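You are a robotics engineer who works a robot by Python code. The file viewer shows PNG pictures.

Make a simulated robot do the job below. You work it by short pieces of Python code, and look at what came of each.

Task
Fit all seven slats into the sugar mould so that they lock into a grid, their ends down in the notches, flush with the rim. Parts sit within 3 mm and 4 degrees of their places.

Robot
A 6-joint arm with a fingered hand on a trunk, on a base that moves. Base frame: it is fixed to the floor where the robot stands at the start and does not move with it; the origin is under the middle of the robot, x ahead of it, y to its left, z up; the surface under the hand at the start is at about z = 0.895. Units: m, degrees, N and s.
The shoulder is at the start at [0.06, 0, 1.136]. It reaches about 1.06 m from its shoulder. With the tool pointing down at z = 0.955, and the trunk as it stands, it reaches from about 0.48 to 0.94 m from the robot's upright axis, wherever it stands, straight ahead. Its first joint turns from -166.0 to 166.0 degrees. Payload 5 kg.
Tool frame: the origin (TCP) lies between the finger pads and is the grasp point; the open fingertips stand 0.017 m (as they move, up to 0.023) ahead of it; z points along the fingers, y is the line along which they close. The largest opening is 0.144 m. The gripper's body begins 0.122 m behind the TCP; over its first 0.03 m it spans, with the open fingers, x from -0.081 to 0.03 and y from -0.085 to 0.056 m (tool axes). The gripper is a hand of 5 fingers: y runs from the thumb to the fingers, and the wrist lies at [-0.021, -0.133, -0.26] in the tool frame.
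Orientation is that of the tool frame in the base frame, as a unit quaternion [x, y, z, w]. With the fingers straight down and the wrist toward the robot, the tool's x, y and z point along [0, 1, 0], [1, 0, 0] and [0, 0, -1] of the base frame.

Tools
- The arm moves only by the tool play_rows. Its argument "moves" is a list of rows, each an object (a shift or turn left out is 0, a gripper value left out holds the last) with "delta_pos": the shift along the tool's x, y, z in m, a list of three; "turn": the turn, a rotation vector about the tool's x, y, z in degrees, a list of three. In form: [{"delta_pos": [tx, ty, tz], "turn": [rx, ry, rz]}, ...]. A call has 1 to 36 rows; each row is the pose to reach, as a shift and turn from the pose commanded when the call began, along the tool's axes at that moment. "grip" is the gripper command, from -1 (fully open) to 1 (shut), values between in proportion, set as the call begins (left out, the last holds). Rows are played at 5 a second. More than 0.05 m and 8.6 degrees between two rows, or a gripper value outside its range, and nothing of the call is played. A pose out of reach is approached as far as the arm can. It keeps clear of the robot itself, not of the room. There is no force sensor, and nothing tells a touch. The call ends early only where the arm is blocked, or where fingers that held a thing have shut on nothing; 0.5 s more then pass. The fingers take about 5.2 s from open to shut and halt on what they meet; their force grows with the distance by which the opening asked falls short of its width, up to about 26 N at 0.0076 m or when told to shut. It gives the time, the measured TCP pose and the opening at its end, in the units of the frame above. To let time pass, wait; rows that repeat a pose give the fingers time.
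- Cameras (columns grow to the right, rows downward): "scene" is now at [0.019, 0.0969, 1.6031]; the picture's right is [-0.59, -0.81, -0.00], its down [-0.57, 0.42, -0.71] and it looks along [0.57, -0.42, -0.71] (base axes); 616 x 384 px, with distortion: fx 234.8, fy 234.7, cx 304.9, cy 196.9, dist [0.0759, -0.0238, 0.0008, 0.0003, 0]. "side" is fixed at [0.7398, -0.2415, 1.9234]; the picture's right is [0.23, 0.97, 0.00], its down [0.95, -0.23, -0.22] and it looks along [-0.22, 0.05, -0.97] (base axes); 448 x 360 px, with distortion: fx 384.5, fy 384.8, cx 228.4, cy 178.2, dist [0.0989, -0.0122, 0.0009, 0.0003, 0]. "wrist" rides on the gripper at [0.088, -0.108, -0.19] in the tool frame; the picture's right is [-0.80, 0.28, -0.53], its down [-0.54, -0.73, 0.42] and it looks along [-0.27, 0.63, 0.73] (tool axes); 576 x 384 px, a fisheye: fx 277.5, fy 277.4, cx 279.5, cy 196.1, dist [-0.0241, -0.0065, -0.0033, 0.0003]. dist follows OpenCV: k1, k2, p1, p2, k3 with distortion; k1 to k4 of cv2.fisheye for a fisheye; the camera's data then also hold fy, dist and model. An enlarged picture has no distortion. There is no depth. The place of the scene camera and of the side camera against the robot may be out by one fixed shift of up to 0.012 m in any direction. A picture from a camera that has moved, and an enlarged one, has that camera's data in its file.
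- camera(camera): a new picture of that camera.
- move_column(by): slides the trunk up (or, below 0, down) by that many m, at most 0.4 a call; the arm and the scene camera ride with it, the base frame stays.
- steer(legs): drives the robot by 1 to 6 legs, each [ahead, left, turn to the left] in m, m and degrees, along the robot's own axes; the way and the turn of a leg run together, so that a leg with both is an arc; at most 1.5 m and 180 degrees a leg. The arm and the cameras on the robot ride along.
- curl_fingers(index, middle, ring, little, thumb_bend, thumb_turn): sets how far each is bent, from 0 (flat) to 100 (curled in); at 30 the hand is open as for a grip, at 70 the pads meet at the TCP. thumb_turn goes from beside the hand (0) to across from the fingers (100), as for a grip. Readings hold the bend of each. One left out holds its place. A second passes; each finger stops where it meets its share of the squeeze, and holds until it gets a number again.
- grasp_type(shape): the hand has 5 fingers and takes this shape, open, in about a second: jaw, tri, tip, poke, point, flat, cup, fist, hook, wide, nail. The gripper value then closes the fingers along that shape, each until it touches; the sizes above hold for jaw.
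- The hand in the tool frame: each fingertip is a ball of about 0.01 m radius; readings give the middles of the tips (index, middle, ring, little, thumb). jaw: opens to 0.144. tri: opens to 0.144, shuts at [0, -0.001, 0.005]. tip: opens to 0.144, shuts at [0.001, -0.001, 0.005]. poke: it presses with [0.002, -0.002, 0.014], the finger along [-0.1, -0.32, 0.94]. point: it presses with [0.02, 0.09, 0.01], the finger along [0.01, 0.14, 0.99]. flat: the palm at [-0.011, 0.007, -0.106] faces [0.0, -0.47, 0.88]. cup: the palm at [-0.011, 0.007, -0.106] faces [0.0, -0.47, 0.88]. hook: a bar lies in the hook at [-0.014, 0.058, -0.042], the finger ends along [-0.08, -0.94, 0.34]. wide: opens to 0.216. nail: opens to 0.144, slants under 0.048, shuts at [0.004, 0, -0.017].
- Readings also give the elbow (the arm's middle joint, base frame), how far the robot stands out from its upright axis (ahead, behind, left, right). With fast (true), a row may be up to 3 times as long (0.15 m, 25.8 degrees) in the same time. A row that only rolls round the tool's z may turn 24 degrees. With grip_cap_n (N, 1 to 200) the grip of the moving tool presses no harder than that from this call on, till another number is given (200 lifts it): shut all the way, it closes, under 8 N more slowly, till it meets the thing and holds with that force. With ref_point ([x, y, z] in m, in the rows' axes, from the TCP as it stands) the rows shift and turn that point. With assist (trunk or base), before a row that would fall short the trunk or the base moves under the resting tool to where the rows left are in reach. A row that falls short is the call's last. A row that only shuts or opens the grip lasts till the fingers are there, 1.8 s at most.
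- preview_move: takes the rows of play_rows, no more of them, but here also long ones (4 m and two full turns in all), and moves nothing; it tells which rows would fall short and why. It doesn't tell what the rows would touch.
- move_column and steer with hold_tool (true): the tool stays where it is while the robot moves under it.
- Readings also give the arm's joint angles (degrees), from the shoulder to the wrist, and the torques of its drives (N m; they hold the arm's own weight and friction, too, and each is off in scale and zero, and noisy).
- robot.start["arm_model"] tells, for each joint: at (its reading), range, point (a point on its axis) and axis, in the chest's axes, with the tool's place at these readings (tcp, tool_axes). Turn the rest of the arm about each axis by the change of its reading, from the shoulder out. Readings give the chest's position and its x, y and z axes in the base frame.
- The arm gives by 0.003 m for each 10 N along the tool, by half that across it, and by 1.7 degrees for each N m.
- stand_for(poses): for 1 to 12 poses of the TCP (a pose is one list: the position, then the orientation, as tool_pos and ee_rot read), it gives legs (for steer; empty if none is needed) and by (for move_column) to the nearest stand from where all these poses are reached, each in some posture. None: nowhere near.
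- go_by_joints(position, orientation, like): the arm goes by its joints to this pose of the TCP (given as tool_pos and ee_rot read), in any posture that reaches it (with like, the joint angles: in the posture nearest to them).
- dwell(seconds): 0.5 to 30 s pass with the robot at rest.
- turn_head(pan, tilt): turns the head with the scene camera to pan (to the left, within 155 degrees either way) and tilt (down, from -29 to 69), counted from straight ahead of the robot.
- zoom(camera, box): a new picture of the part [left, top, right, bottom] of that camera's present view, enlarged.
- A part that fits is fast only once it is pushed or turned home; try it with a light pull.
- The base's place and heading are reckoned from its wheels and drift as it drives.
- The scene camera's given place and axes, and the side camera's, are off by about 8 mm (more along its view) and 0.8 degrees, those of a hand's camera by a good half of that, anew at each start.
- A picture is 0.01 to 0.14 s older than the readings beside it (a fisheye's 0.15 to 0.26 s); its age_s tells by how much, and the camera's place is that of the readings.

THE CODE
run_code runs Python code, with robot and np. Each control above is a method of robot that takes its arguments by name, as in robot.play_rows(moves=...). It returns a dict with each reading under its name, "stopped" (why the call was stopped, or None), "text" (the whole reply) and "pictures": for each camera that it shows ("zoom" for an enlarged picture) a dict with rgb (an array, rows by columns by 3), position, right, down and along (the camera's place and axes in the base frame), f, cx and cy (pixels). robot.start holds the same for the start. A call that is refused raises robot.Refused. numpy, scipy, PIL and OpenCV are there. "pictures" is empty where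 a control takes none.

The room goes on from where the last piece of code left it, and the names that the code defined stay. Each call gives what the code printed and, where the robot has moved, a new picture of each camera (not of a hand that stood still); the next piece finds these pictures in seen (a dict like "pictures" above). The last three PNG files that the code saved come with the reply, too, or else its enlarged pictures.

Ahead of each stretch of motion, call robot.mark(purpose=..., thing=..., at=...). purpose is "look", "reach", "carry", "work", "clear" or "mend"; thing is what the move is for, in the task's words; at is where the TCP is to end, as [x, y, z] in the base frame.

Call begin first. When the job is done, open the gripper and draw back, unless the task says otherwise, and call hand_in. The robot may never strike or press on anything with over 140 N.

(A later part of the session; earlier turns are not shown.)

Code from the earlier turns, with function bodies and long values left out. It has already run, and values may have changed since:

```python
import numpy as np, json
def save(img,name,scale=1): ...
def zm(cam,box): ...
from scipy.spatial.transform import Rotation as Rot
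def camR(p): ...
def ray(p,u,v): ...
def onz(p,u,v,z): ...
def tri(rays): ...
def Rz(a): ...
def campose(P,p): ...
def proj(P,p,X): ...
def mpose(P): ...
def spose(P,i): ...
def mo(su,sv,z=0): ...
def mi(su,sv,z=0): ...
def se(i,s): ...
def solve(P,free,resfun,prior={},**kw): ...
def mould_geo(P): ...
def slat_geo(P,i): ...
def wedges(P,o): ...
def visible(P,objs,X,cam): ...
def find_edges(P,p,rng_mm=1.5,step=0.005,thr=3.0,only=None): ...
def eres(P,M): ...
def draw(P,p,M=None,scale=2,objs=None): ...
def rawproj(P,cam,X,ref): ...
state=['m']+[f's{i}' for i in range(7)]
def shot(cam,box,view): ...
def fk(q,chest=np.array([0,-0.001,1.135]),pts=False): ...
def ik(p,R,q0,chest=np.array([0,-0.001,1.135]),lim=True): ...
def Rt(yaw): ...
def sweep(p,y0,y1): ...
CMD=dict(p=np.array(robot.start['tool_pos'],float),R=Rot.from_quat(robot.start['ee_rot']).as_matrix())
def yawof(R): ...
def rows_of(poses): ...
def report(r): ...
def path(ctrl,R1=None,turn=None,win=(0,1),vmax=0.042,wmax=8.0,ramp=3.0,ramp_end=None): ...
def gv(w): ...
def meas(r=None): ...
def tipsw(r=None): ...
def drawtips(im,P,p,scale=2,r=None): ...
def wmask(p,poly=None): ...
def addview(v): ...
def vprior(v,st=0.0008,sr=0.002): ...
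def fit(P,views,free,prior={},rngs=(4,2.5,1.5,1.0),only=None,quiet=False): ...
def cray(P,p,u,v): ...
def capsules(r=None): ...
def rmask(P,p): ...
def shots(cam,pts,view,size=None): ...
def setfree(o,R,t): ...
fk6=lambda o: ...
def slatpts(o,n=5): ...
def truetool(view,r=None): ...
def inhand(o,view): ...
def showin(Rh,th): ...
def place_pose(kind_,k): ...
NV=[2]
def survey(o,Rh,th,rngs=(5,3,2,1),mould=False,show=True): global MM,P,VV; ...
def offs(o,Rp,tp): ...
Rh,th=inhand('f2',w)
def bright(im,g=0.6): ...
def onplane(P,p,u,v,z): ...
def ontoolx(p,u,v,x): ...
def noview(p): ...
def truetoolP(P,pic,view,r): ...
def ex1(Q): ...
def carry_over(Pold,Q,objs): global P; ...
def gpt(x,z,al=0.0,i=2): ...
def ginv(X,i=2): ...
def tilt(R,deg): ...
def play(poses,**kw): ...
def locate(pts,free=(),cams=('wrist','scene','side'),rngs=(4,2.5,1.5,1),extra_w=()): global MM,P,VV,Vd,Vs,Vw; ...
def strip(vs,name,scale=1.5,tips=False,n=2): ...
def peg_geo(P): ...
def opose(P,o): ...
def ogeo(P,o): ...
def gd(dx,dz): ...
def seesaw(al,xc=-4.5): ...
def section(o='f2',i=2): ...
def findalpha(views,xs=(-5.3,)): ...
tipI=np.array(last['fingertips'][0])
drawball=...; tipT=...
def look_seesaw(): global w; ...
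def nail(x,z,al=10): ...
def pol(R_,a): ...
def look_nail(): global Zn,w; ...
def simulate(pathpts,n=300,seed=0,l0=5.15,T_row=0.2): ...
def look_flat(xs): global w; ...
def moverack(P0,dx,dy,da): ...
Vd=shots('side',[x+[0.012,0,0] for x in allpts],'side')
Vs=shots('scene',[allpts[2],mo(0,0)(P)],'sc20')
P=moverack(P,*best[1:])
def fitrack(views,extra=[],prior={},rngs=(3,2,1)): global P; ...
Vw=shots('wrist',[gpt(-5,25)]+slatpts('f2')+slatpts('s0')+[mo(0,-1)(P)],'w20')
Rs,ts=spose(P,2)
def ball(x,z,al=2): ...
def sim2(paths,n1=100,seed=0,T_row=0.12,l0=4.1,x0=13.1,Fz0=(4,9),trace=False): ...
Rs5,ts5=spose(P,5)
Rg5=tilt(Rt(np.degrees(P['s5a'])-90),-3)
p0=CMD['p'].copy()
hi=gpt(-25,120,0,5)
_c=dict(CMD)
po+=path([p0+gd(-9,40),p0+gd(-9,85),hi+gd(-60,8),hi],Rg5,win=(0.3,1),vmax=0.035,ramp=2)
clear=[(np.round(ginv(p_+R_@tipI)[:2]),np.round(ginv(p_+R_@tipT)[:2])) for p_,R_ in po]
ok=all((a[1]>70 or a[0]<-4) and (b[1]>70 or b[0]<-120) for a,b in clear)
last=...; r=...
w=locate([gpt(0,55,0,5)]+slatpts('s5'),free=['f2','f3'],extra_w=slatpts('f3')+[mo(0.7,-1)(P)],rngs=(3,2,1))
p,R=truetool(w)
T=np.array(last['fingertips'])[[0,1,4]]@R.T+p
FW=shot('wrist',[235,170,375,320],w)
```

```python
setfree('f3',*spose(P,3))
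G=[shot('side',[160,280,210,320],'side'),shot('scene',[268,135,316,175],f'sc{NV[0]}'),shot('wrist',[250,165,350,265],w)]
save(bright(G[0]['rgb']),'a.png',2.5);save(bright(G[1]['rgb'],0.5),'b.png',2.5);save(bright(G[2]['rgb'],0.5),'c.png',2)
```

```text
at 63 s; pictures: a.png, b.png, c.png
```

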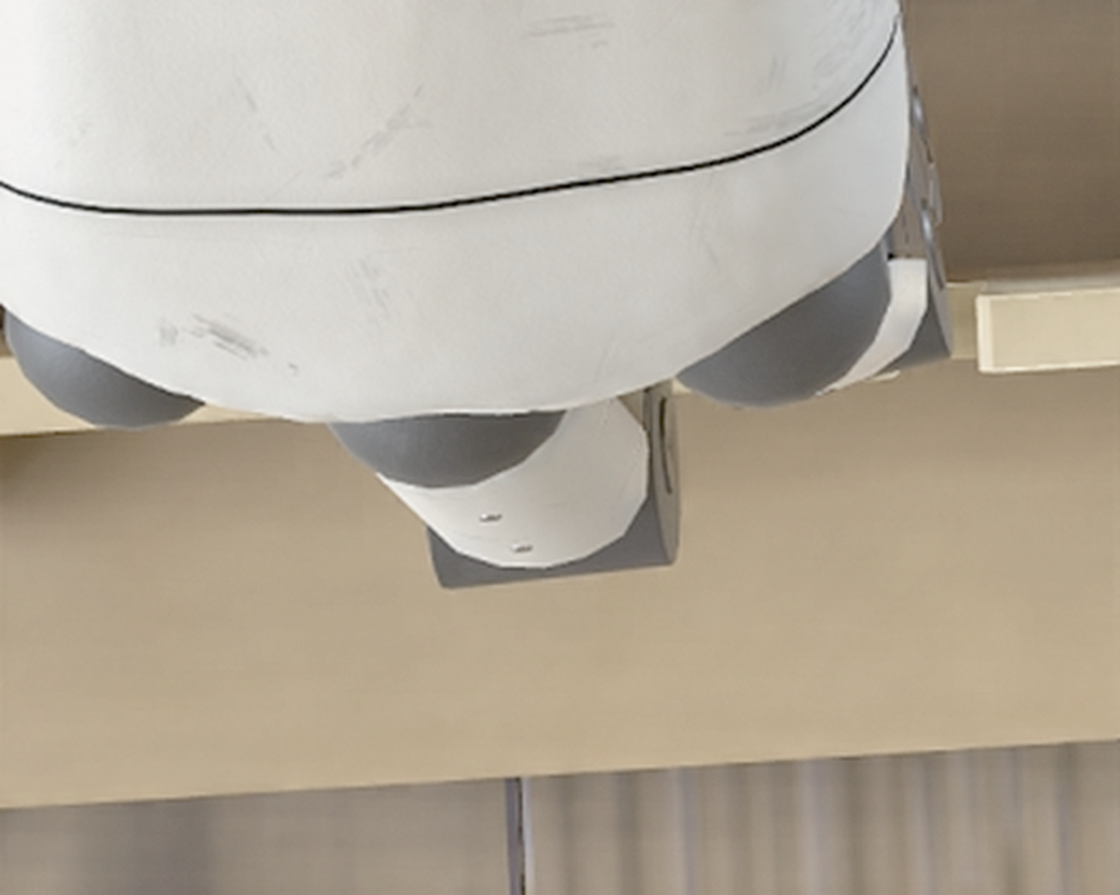

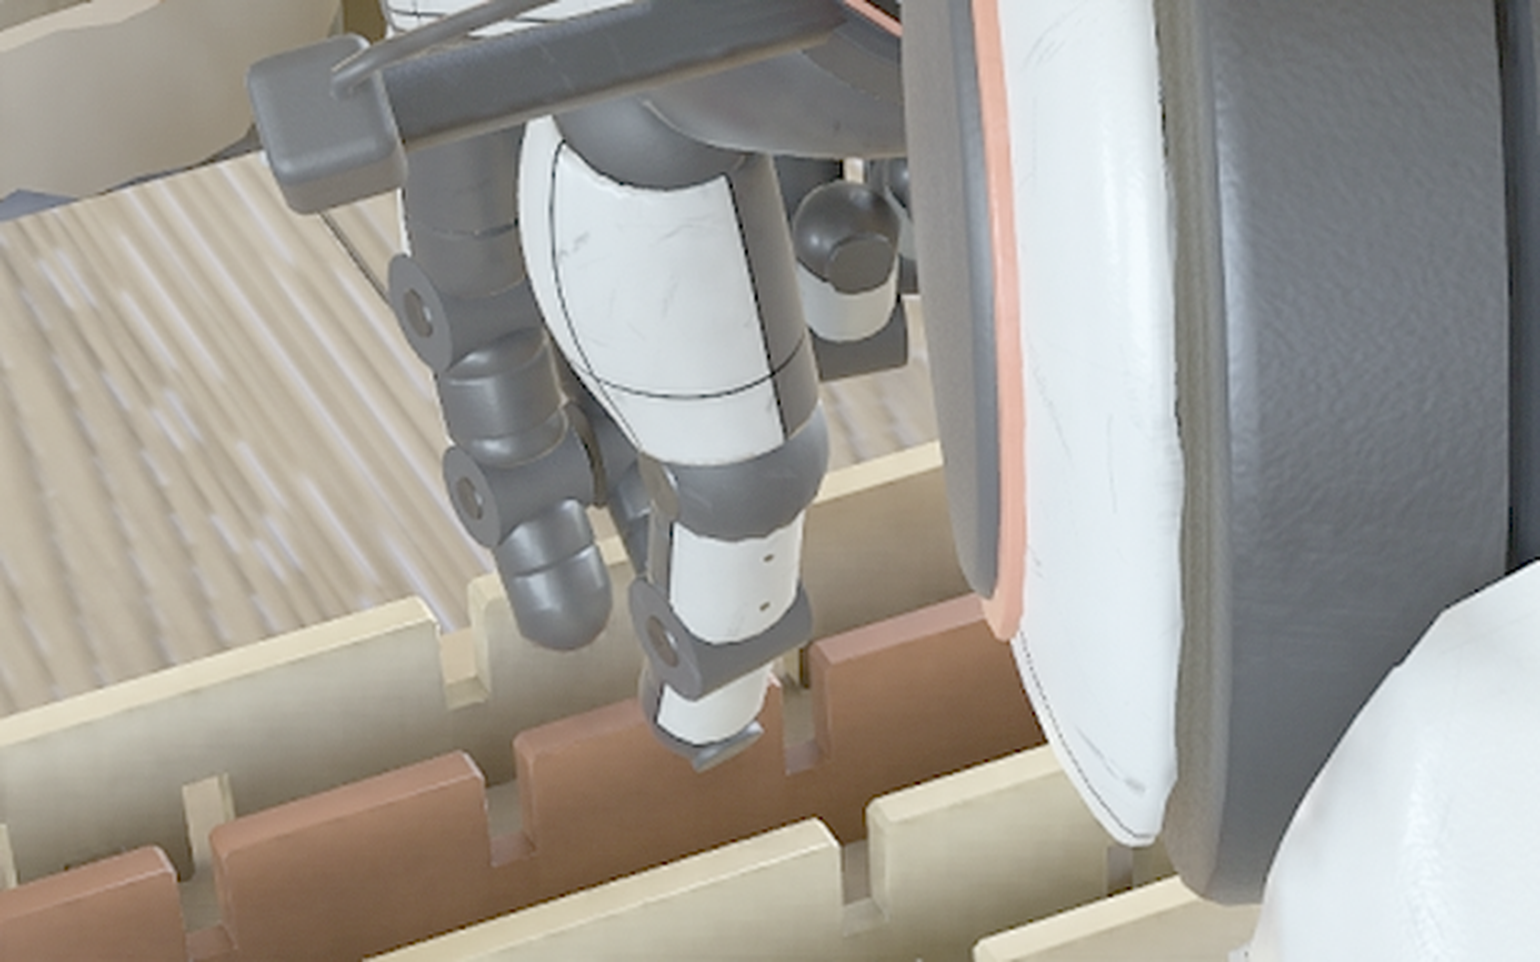

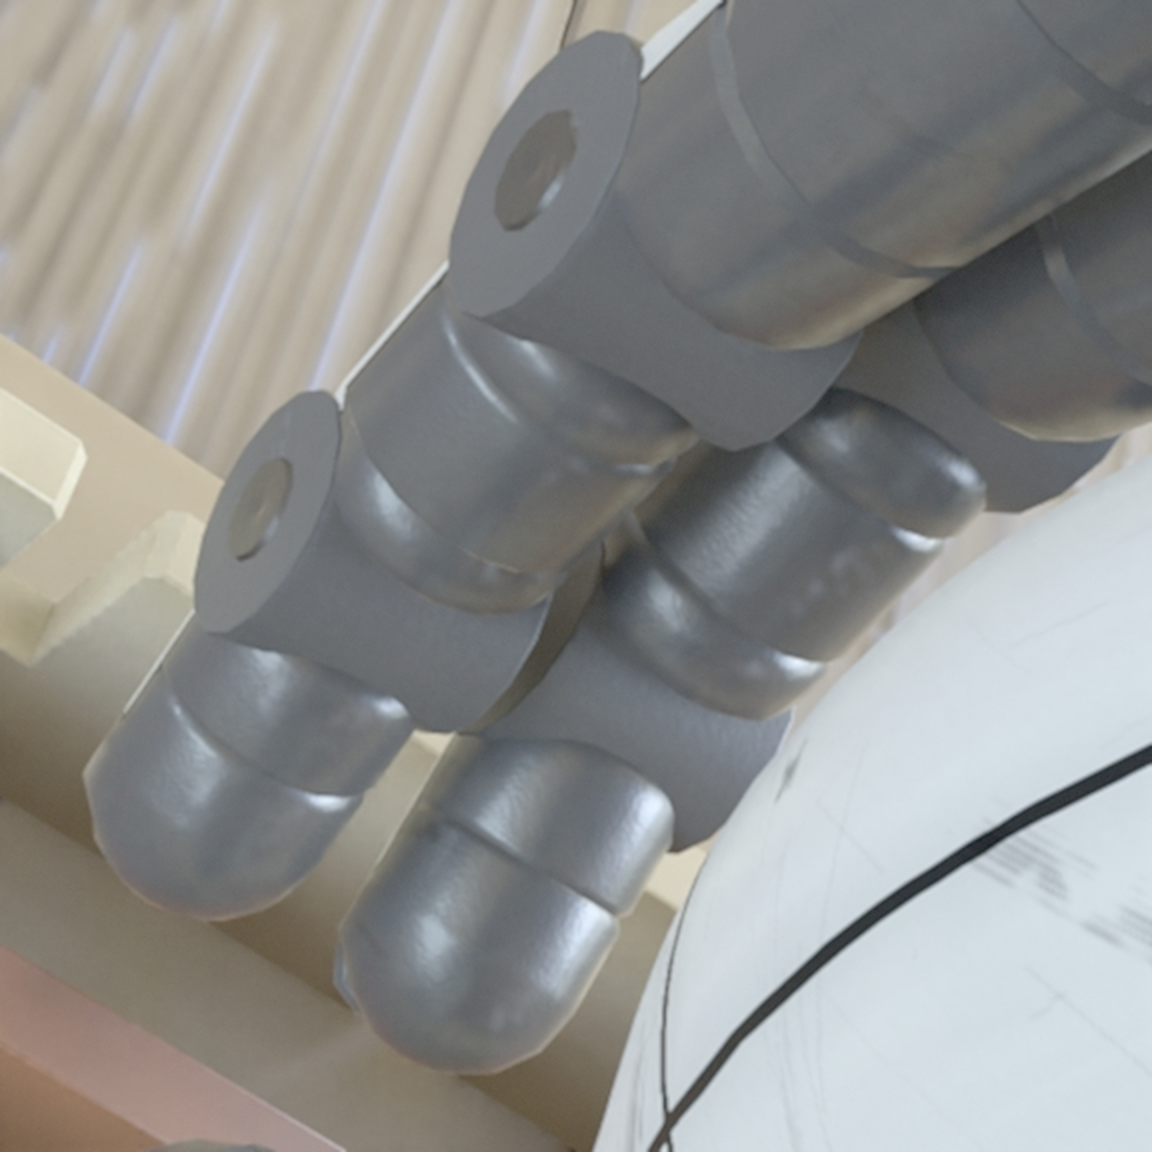

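```python
p,R=truetool(w)
def T_(X): return np.round(R.T@(X-p)*1000,1)
def rW(u,v): return cray(P,G[2],u/2-.25,v/2-.25)
def rS(u,v): return cray(P,G[1],u/2.5-.3,v/2.5-.3)
def rD(u,v): return cray(P,G[0],u/2.5-.3,v/2.5-.3)
for n,rs in dict(idxPIPpin=[rW(535,170),rS(420,312),rD(933,255)],idxDIPpin=[rW(262,508),rS(470,497),rD(921,125)],idxDIP2=[rW(262,508),rS(470,497)],idxtip=[rW(218,795),rS(563,603)],
    thIP=[cray(P,FW,273/2,795/2),rS(663,638)],thMCP=[cray(P,FW,478/2,830/2),rS(660,487)]).items():
    X,e=tri(rs);print(n,T_(X),np.round(np.array(e)*1000,1))
for n,uv in dict(midtip=(475,950),midDIP=(655,715),midPIP=(965,385)).items():
    o,d=rW(*uv);print(n,[T_(o+d*s).tolist() for s in np.arange(0.235,0.275,0.008)])
o,d=rD(555,578);print('mid PIP outer',[T_(o+d*s).tolist() for s in(0.90,0.92,0.94)])
```

```text
idxPIPpin [ 24.2  40.6 -46.4] [0.4 0.6 0.3]
idxDIPpin [ 21.9  28.3 -13. ] [0.3 0.2 0.1]
idxDIP2 [ 22.1  28.  -13.3] [0.2 0.2]
idxtip [ 8.9 19.   9.4] [0.1 0.1]
thIP [ 10.9 -35.2 -22.8] [0.4 0.4]
thMCP [ 14.5 -49.  -67.3] [0.3 0.3]
midtip [[-8.8, 9.2, -6.7], [-12.0, 13.1, -0.5], [-15.1, 17.1, 5.7], [-18.3, 21.0, 11.9], [-21.5, 25.0, 18.1], [-24.7, 28.9, 24.3]]
midDIP [[-10.7, 26.8, -20.2], [-14.0, 31.3, -14.5], [-17.2, 35.8, -8.8], [-20.5, 40.4, -3.0], [-23.7, 44.9, 2.7], [-27.0, 49.5, 8.4]]
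midPIP [[-15.1, 50.1, -44.7], [-18.5, 55.5, -39.8], [-21.9, 60.8, -34.9], [-25.3, 66.1, -30.0], [-28.7, 71.5, -25.1], [-32.1, 76.8, -20.2]]
mid PIP outer [[-13.3, 68.5, -54.8], [-15.3, 69.5, -34.9], [-17.3, 70.5, -15.1]]
at 63 s; pictures: none, as the robot has not moved
```

```python
p0=CMD['p'].copy();tgt=p0+gd(1.7,-33.8)
r=play(path([tgt+gd(0,24),tgt],vmax=0.010,ramp=2))
r=play([(tgt+gd(0.8,0),CMD['R'])]*5,grip=1,grip_cap_n=8)
state[state.index('s5')]='f5';setfree('f5',Rs5,ts5)
def look_held(i,pts_extra=()):
    global w,Rh,th
    o=f'f{i}';Ro,to=opose(P,o)
    w=locate(slatpts(o),free=[o],extra_w=[to]+list(pts_extra),rngs=(4,2.5,1.5,1))
    p,R=truetool(w);Rh,th=inhand(o,w);showin(Rh,th);offs(o,*spose(P,i));section(o,i)
    FW=shot('wrist',[235,190,345,300],w);T=np.array(last['fingertips'])[[0,1,4]]@R.T+p
    save(np.hstack([drawball(FW,T,1.5),bright(draw(P,Vw[0],scale=1.5),0.7)]),'a.png');strip(Vd,'c.png',2)
look_held(5,slatpts('s4')[:2]+[mo(0.7,-1)(P)])
```

```text
t 64.1 stopped None pos [0.7555, -0.3237, 0.9406] err mm [ 0.   0.8 -0. ] rot err [0.04 0.15 0.18] w 0.0156
 tips [[0.0123, 0.0179, 0.0056], [-0.0126, 0.0181, 0.0056], [-0.0348, -0.0098, -0.0791], [-0.0522, -0.0116, -0.0867], [0.0007, -0.0199, 0.0044]] bend [65.0, 66.0, 95.0, 96.0, 65.0, 100.0]
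 q [30.2, 41.1, 0.0, 80.4, 25.9, 27.5, -53.2] tau [0.81, -36.3, 0.05, -17.71, 0.71, -1.26, -0.05]
t 66.0 stopped None pos [0.7555, -0.3238, 0.9411] err mm [-0.8  0.8  0.5] rot err [-0.04  0.24  0.09] w 0.0029
 tips [[0.0128, 0.011, 0.0061], [-0.0123, 0.0114, 0.0051], [-0.0365, -0.0077, -0.0917], [-0.0522, -0.0079, -0.0994], [0.0, -0.0143, 0.0036]] bend [68.0, 69.0, 100.0, 100.0, 68.0, 100.0]
 q [30.1, 41.1, 0.0, 80.4, 26.0, 27.3, -53.1] tau [-0.36, -34.87, 0.13, -16.71, 0.53, -1.04, -0.07]
fit n 2046 med px 0.43
w25 view [ 1.3  0.7  0.9  4.7  2.8  2.3 -0.3 -1.1  0.2  1.4 -0.2 -0.8]
true-cmd mm [-1.7 -0.8 -0.3] deg [-0.02  0.57  0.11]
in hand mm [ 1.2  0.1 -9.7] deg [0.45 0.16 0.16]
f5 off mm (along, across, up) [ 0.09  1.35 -0.36] deg (roll,pitch,yaw) [-1.99 -0.05 -0.05]
-0.098 [[-3.9, -0.6], [4.1, -0.3], [2.6, 43.4], [-5.4, 43.1]]
0.098 [[-3.8, -0.4], [4.2, -0.1], [2.7, 43.5], [-5.3, 43.3]]
at 66 s; pictures: scene, wrist, side, a.png, c.png
```

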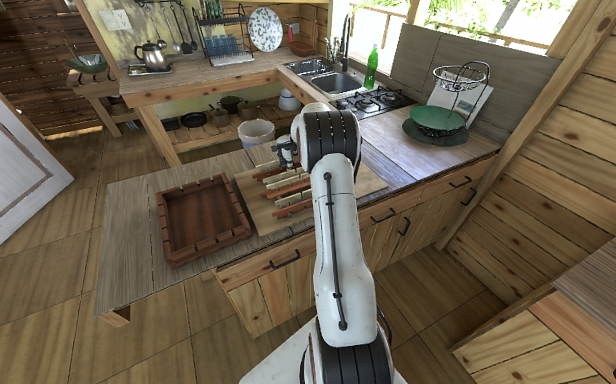

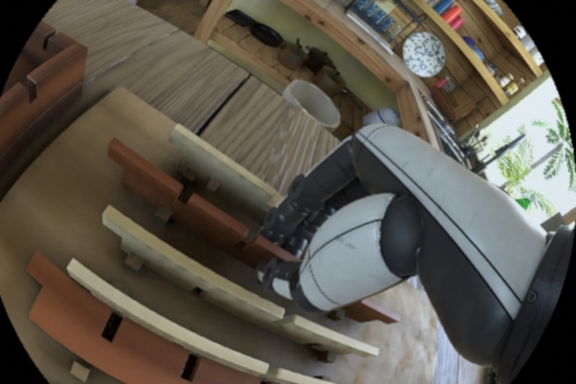

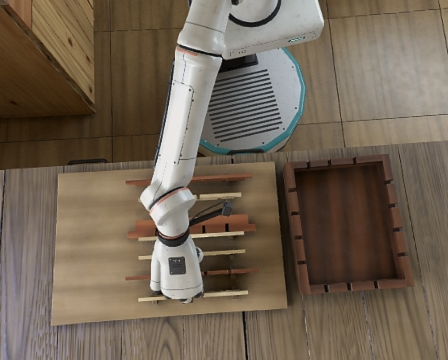

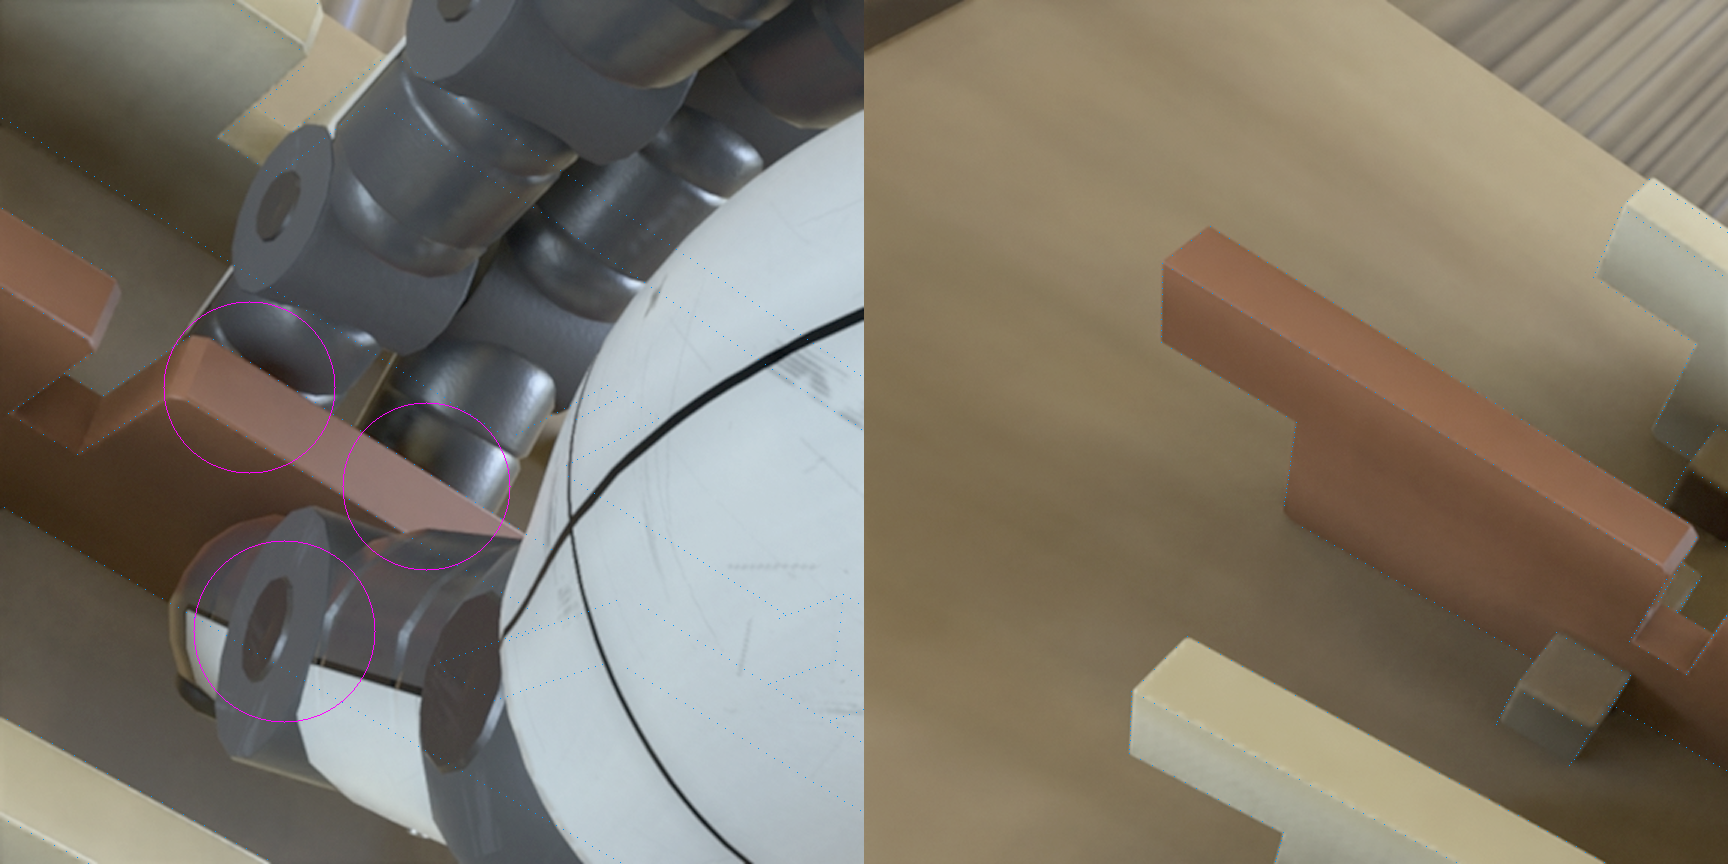

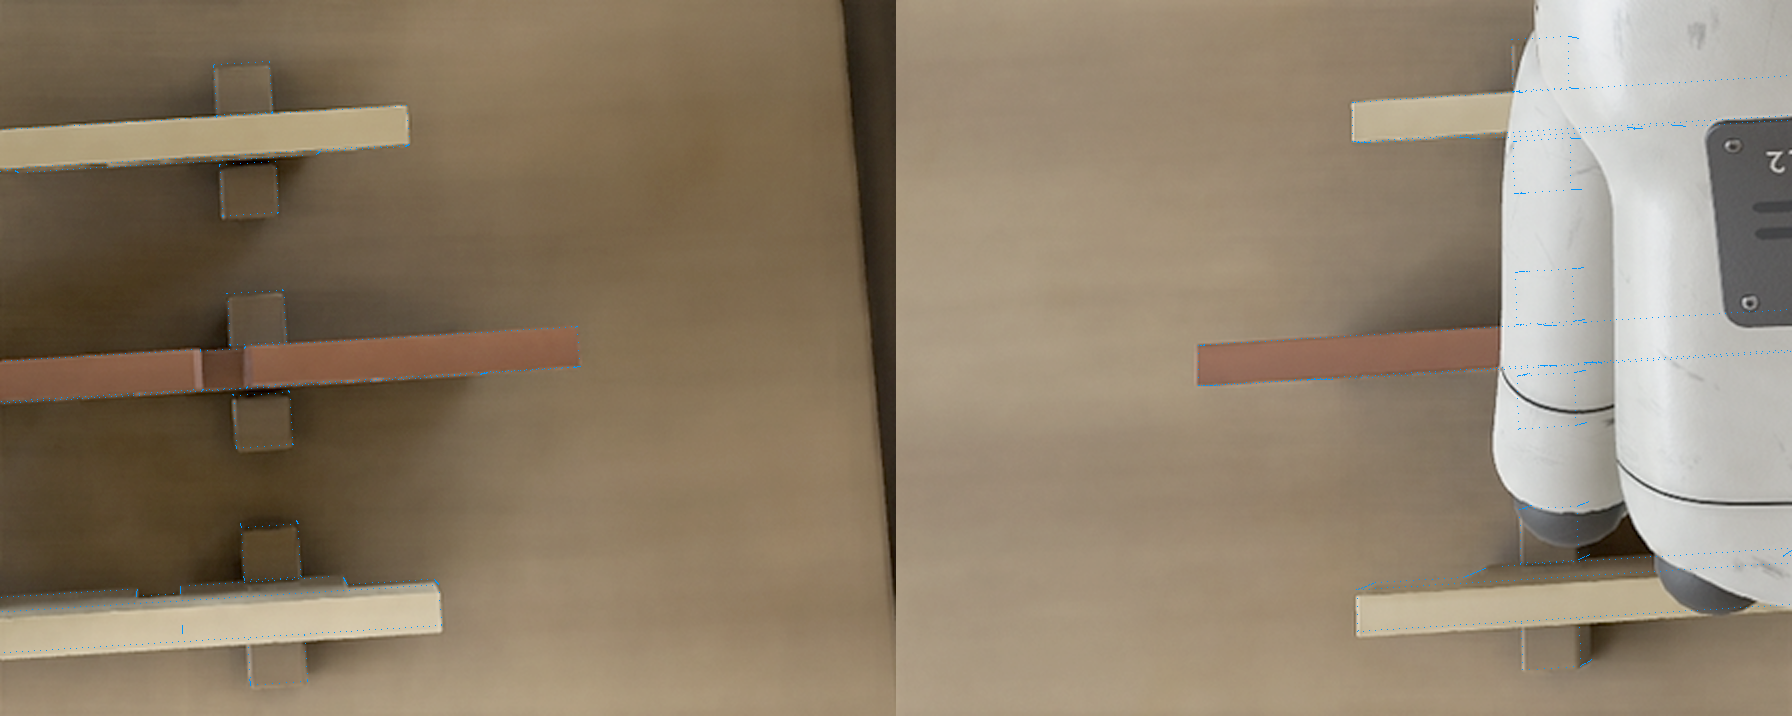

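```python
Rp,tp=place_pose('v',0)
robot.mark(purpose='carry',thing='long slat with slots up (standing)',at=(tp+[0,0,-0.0097]).tolist())
p0=CMD['p'].copy()
r=play([(p0+gd(0.2*k,z),CMD['R']) for k,z in enumerate((0.5,2,4.5,7,9))])
def held_guess(i):
    pm,Rm_=meas();setfree(f'f{i}',Rm_@Rh,Rm_@th+pm)
held_guess(5);look_held(5,slatpts('s4')[:2]+[mo(0.7,-1)(P)])
```

```text
t 67.3 stopped None pos [0.7558, -0.3238, 0.9484] err mm [-1.2  1.  -1.2] rot err [-0.04  0.24  0.09] w 0.0029
 tips [[0.0128, 0.011, 0.0061], [-0.0123, 0.0114, 0.0051], [-0.0347, -0.0063, -0.0931], [-0.0523, -0.0082, -0.1006], [0.0, -0.0143, 0.0036]] bend [68.0, 70.0, 100.0, 100.0, 68.0, 100.0]
 q [30.2, 40.7, 0.0, 79.9, 24.5, 28.3, -52.1] tau [-0.28, -34.94, 0.89, -18.46, 0.57, -1.16, -0.09]
fit n 2131 med px 0.33
w26 view [ 0.3 -0.5 -0.8  1.1 -2.6  1.1 -0.   0.  -0.1 -0.1  0.1 -0. ]
true-cmd mm [-1.5  0.6  0. ] deg [-0.2   0.25  0.03]
in hand mm [-1.1 -0.1 -9.6] deg [ 1.91 -1.21  0.01]
f5 off mm (along, across, up) [-0.81  0.84  8.86] deg (roll,pitch,yaw) [-0.88  1.45 -0.  ]
-0.098 [[-4.2, 11.3], [3.8, 11.4], [3.1, 55.1], [-4.9, 54.9]]
0.098 [[-4.1, 6.3], [3.9, 6.5], [3.2, 50.1], [-4.8, 50.0]]
at 67 s; pictures: scene, wrist, side, a.png, c.png
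```

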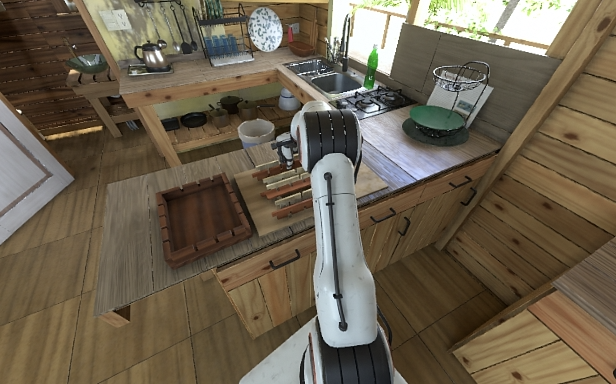

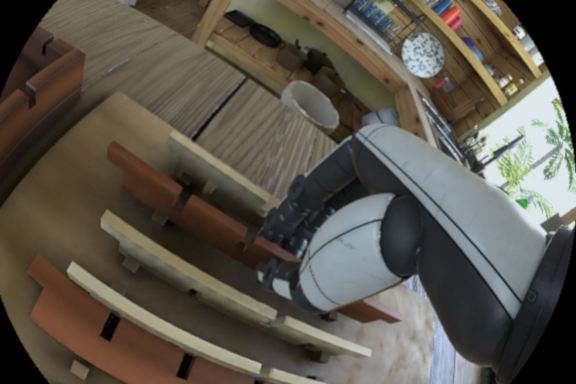

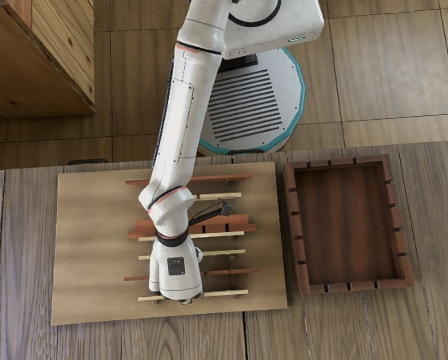

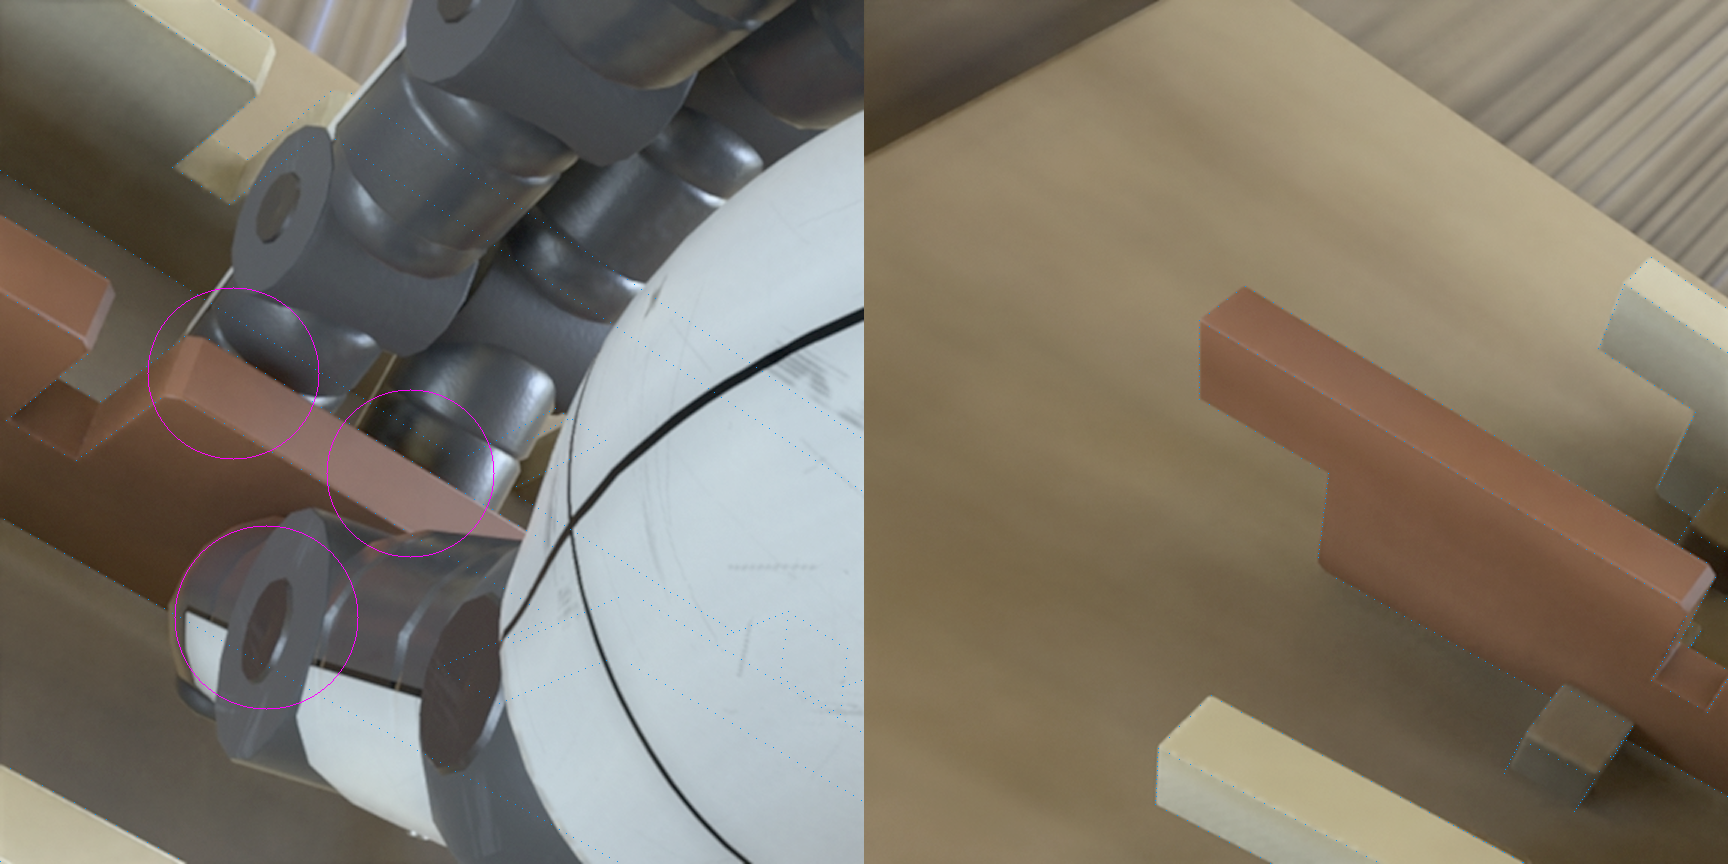

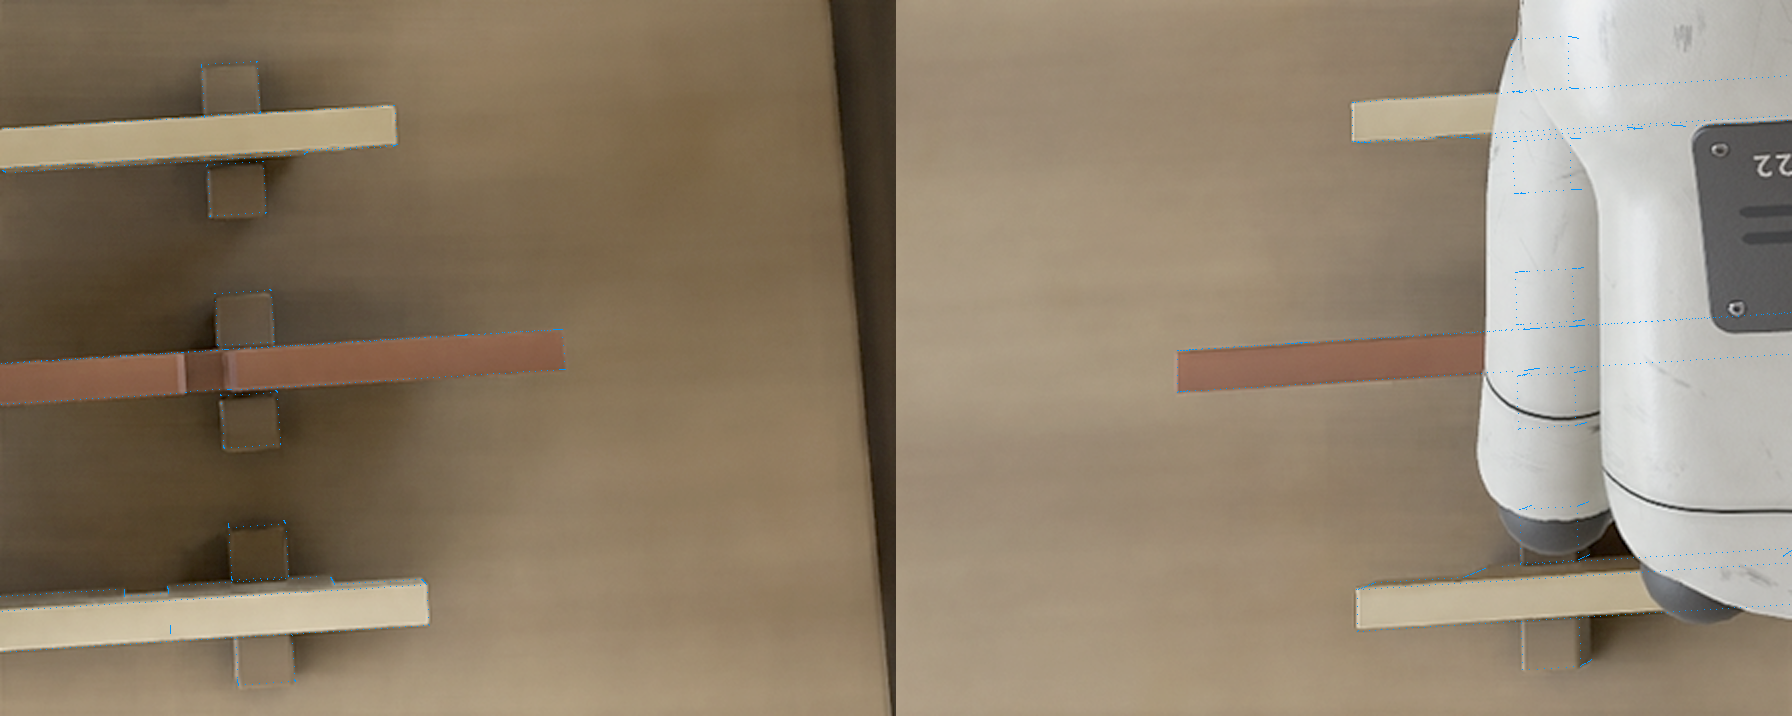

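```python
r=robot.dwell(seconds=1.0);last=r;report(r)
look_held(5,slatpts('s4')[:2]+[mo(0.7,-1)(P)])
```

```text
t 68.3 stopped None pos [0.7559, -0.3237, 0.9483] err mm [-1.1  1.1 -1.3] rot err [-0.04  0.24  0.09] w 0.0029
 tips [[0.0128, 0.011, 0.0061], [-0.0123, 0.0114, 0.0051], [-0.0347, -0.0063, -0.0931], [-0.0523, -0.0082, -0.1006], [0.0, -0.0143, 0.0036]] bend [68.0, 70.0, 100.0, 100.0, 68.0, 100.0]
 q [30.2, 40.7, 0.0, 79.8, 24.4, 28.4, -52.0] tau [-0.47, -35.02, 0.2, -18.29, 0.59, -1.22, -0.1]
fit n 2102 med px 0.33
w27 view [ 0.5 -0.7 -1.   1.1 -3.   1.4 -0.1  0.  -0.2 -0.2 -0.   0.2]
true-cmd mm [-1.3  0.6  0.3] deg [-0.23  0.25  0.03]
in hand mm [-1.2 -0.2 -9.7] deg [ 1.98 -0.97  0.03]
f5 off mm (along, across, up) [-0.79  0.76  9.19] deg (roll,pitch,yaw) [-0.81  1.24 -0.02]
-0.098 [[-4.2, 11.3], [3.8, 11.4], [3.2, 55.0], [-4.8, 54.9]]
0.098 [[-4.1, 7.0], [3.9, 7.1], [3.3, 50.8], [-4.7, 50.7]]
at 68 s; pictures: scene, wrist, side, a.png, c.png
```

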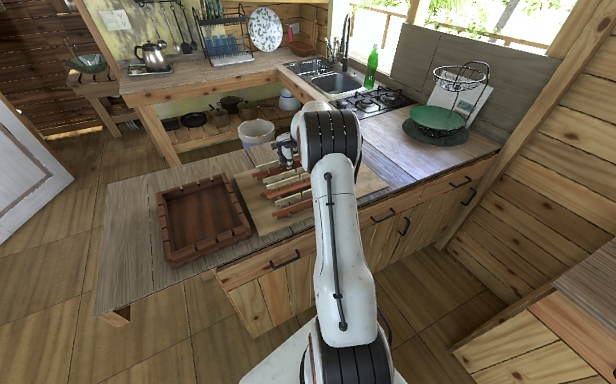

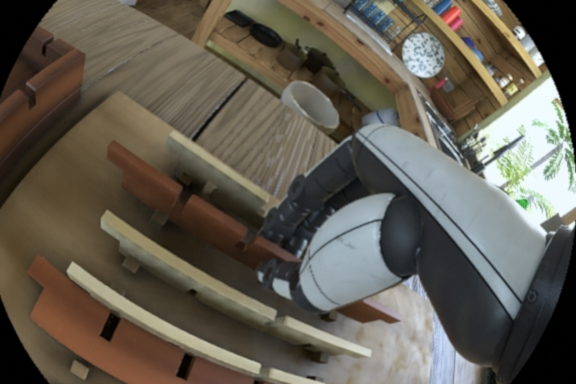

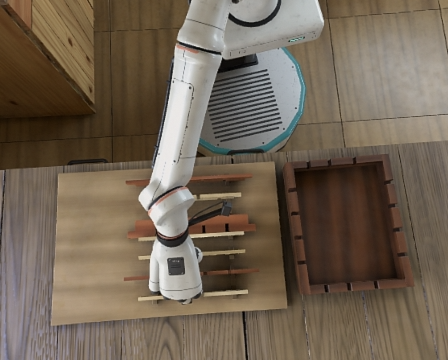

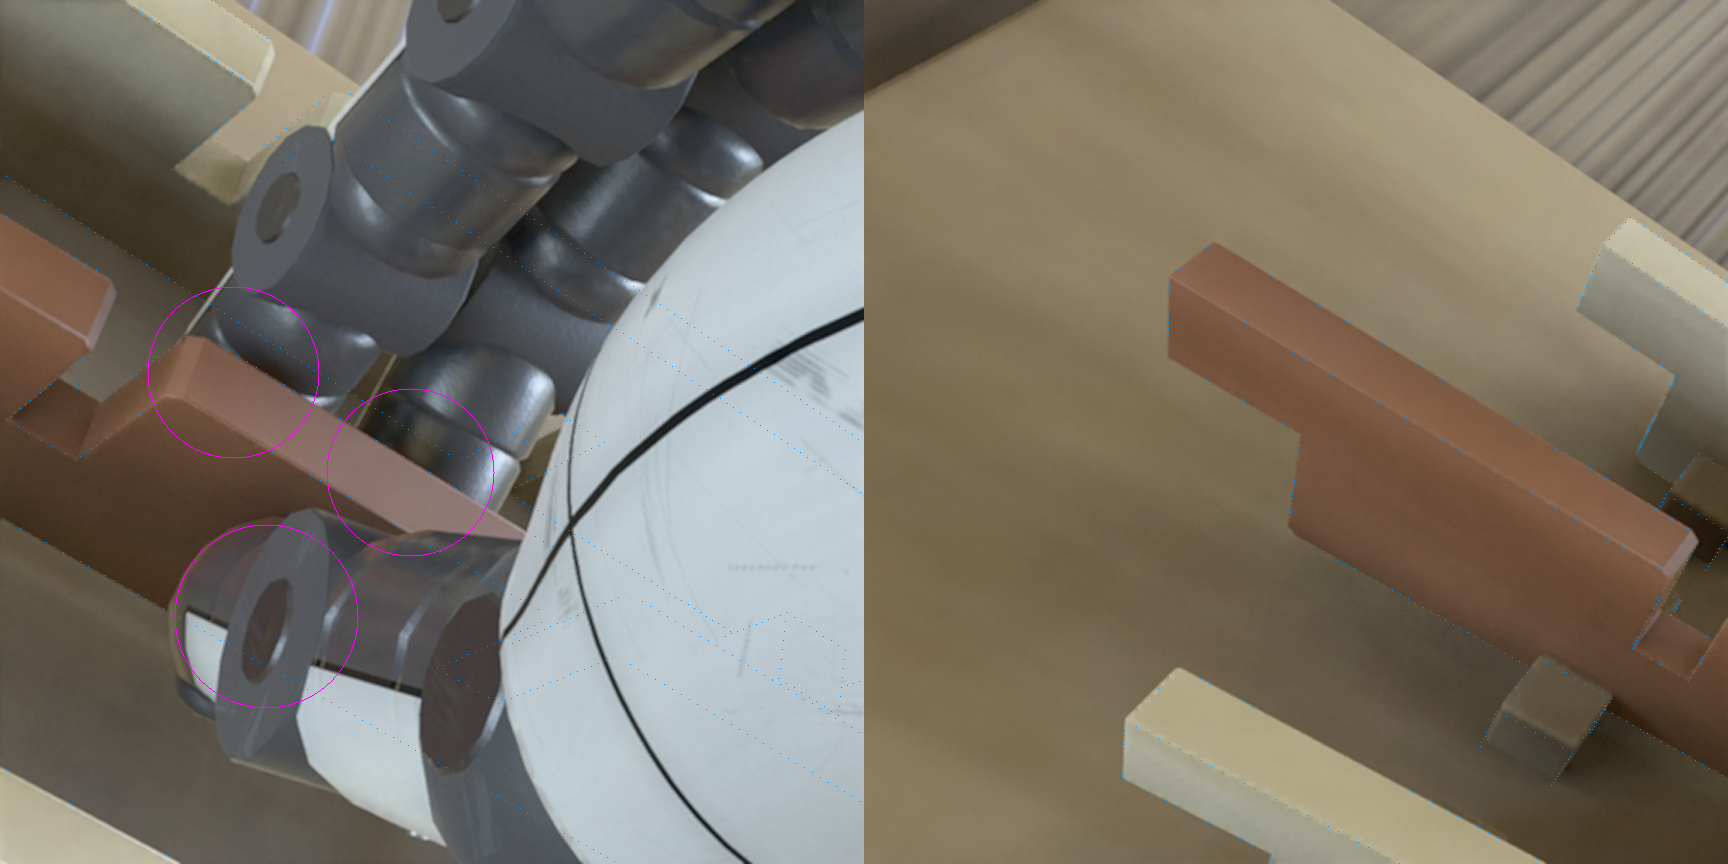

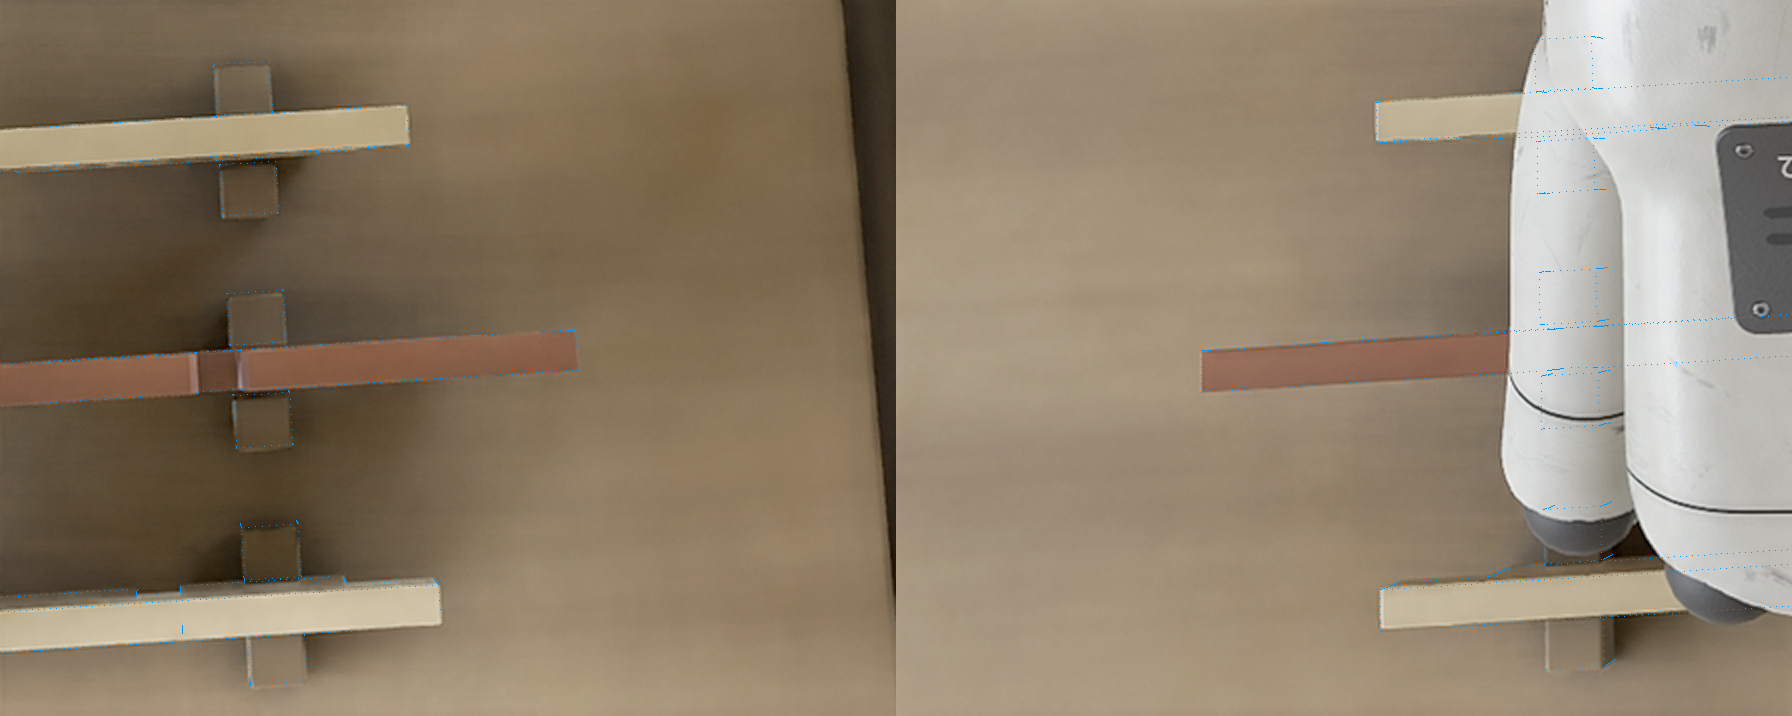

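```python
Rp,tp=place_pose('v',2)
def nearest_flip(Rp,Rtool,Rh):
    return Rp if (Rtool@Rh)[:,0]@Rp[:,0]>0 else Rp@Rz(np.pi)
Rp=nearest_flip(Rp,Rt(81),Rh)
Rg=Rp@Rh.T;fin=tp-Rg@th;tgt=fin+[0,0,0.054]
robot.mark(purpose='carry',thing='long slat with slots up (standing)',at=fin.tolist())
p0=CMD['p'].copy()
po=path([p0+[0,0,0.04],p0+[0,0,0.09],tgt+[0,0,0.04],tgt],Rg,win=(0.14,0.92),vmax=0.028,wmax=6.5,ramp=6,ramp_end=5)
print(len(po),robot.preview_move(moves=rows_of(po))['text'][:60])
r=play(po)
def look_mould(i,Rp,tp,mould=False,rngs=(6,4,2.5,1.5,1)):
    global w,Rh,th,P
    o=f'f{i}';cs=[mo(a,b)(P)*0.8+0.2*mpose(P)[1] for a in(-1,1) for b in(-1,1)]
    w=locate(slatpts(o)[:2]+cs,free=[o],extra_w=slatpts(o)[2:],rngs=rngs)
    s='sc'+w[1:]
    if mould:
        P,M_,sd=fit(P,VV,addview(w)+addview(s)+fk6(o)+['mx','my','myaw'],{**vprior(w,0.003,0.006),**vprior(s,0.001,0.002)},rngs=(2,1));print('mould',[round(P[k],4) for k in('mx','my','myaw')])
    for c in('wrist','scene','side'):
        for oo in (o,'m'):
            d=[m['d'] for m in MM if m['p']['cam']==c and m['o']==oo]
            if d: d=np.concatenate(d);print(f' {c}/{oo} n={len(d)} med={np.median(np.abs(d)):.2f}',end='')
    print()
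    Rh,th=inhand(o,w);showin(Rh,th);offs(o,Rp,tp)
    strip(Vw,'a.png',1.5);strip(Vs,'b.png',1.5);strip(Vd,'c.png',2)
if not r['stopped']:
    held_guess(5);look_mould(5,Rp,tp)
```

```text
28 every row is in reach
fingertips at the last pose, as now be
t 74.9 stopped None pos [0.7261, 0.1211, 1.0033] err mm [0.3 0.2 0.4] rot err [0.02 0.09 0.33] w 0.0031
 tips [[0.0127, 0.0101, 0.0065], [-0.0128, 0.011, 0.0055], [-0.0347, -0.0063, -0.0931], [-0.0523, -0.0082, -0.1006], [0.0, -0.0143, 0.0036]] bend [69.0, 69.0, 100.0, 100.0, 68.0, 100.0]
 q [2.1, 43.2, 0.0, 67.4, 17.3, 84.2, -122.4] tau [-0.57, -34.24, 0.21, -16.24, 2.34, 1.22, -0.14]
fit n 1636 med px 0.34
w28 view [ 0.4  0.3 -2.  -3.5 -5.4  0.6  0.   0.2  0.1 -0.5  0.4  1.3]
true-cmd mm [ 0.8 -0.3  2.8] deg [ 0.31 -0.14  0.31]
 wrist/f5 n=280 med=0.46 wrist/m n=303 med=0.48 scene/f5 n=218 med=0.37 scene/m n=428 med=0.19 side/f5 n=73 med=0.57 side/m n=334 med=0.29
in hand mm [ 3.  -0.9 -8.1] deg [ 3.32 -0.6  -1.17]
f5 off mm (along, across, up) [ 3.29  0.79 55.33] deg (roll,pitch,yaw) [ 1.01 -0.25  1.53]
at 75 s; pictures: scene, wrist, side, a.png, b.png, c.png
```

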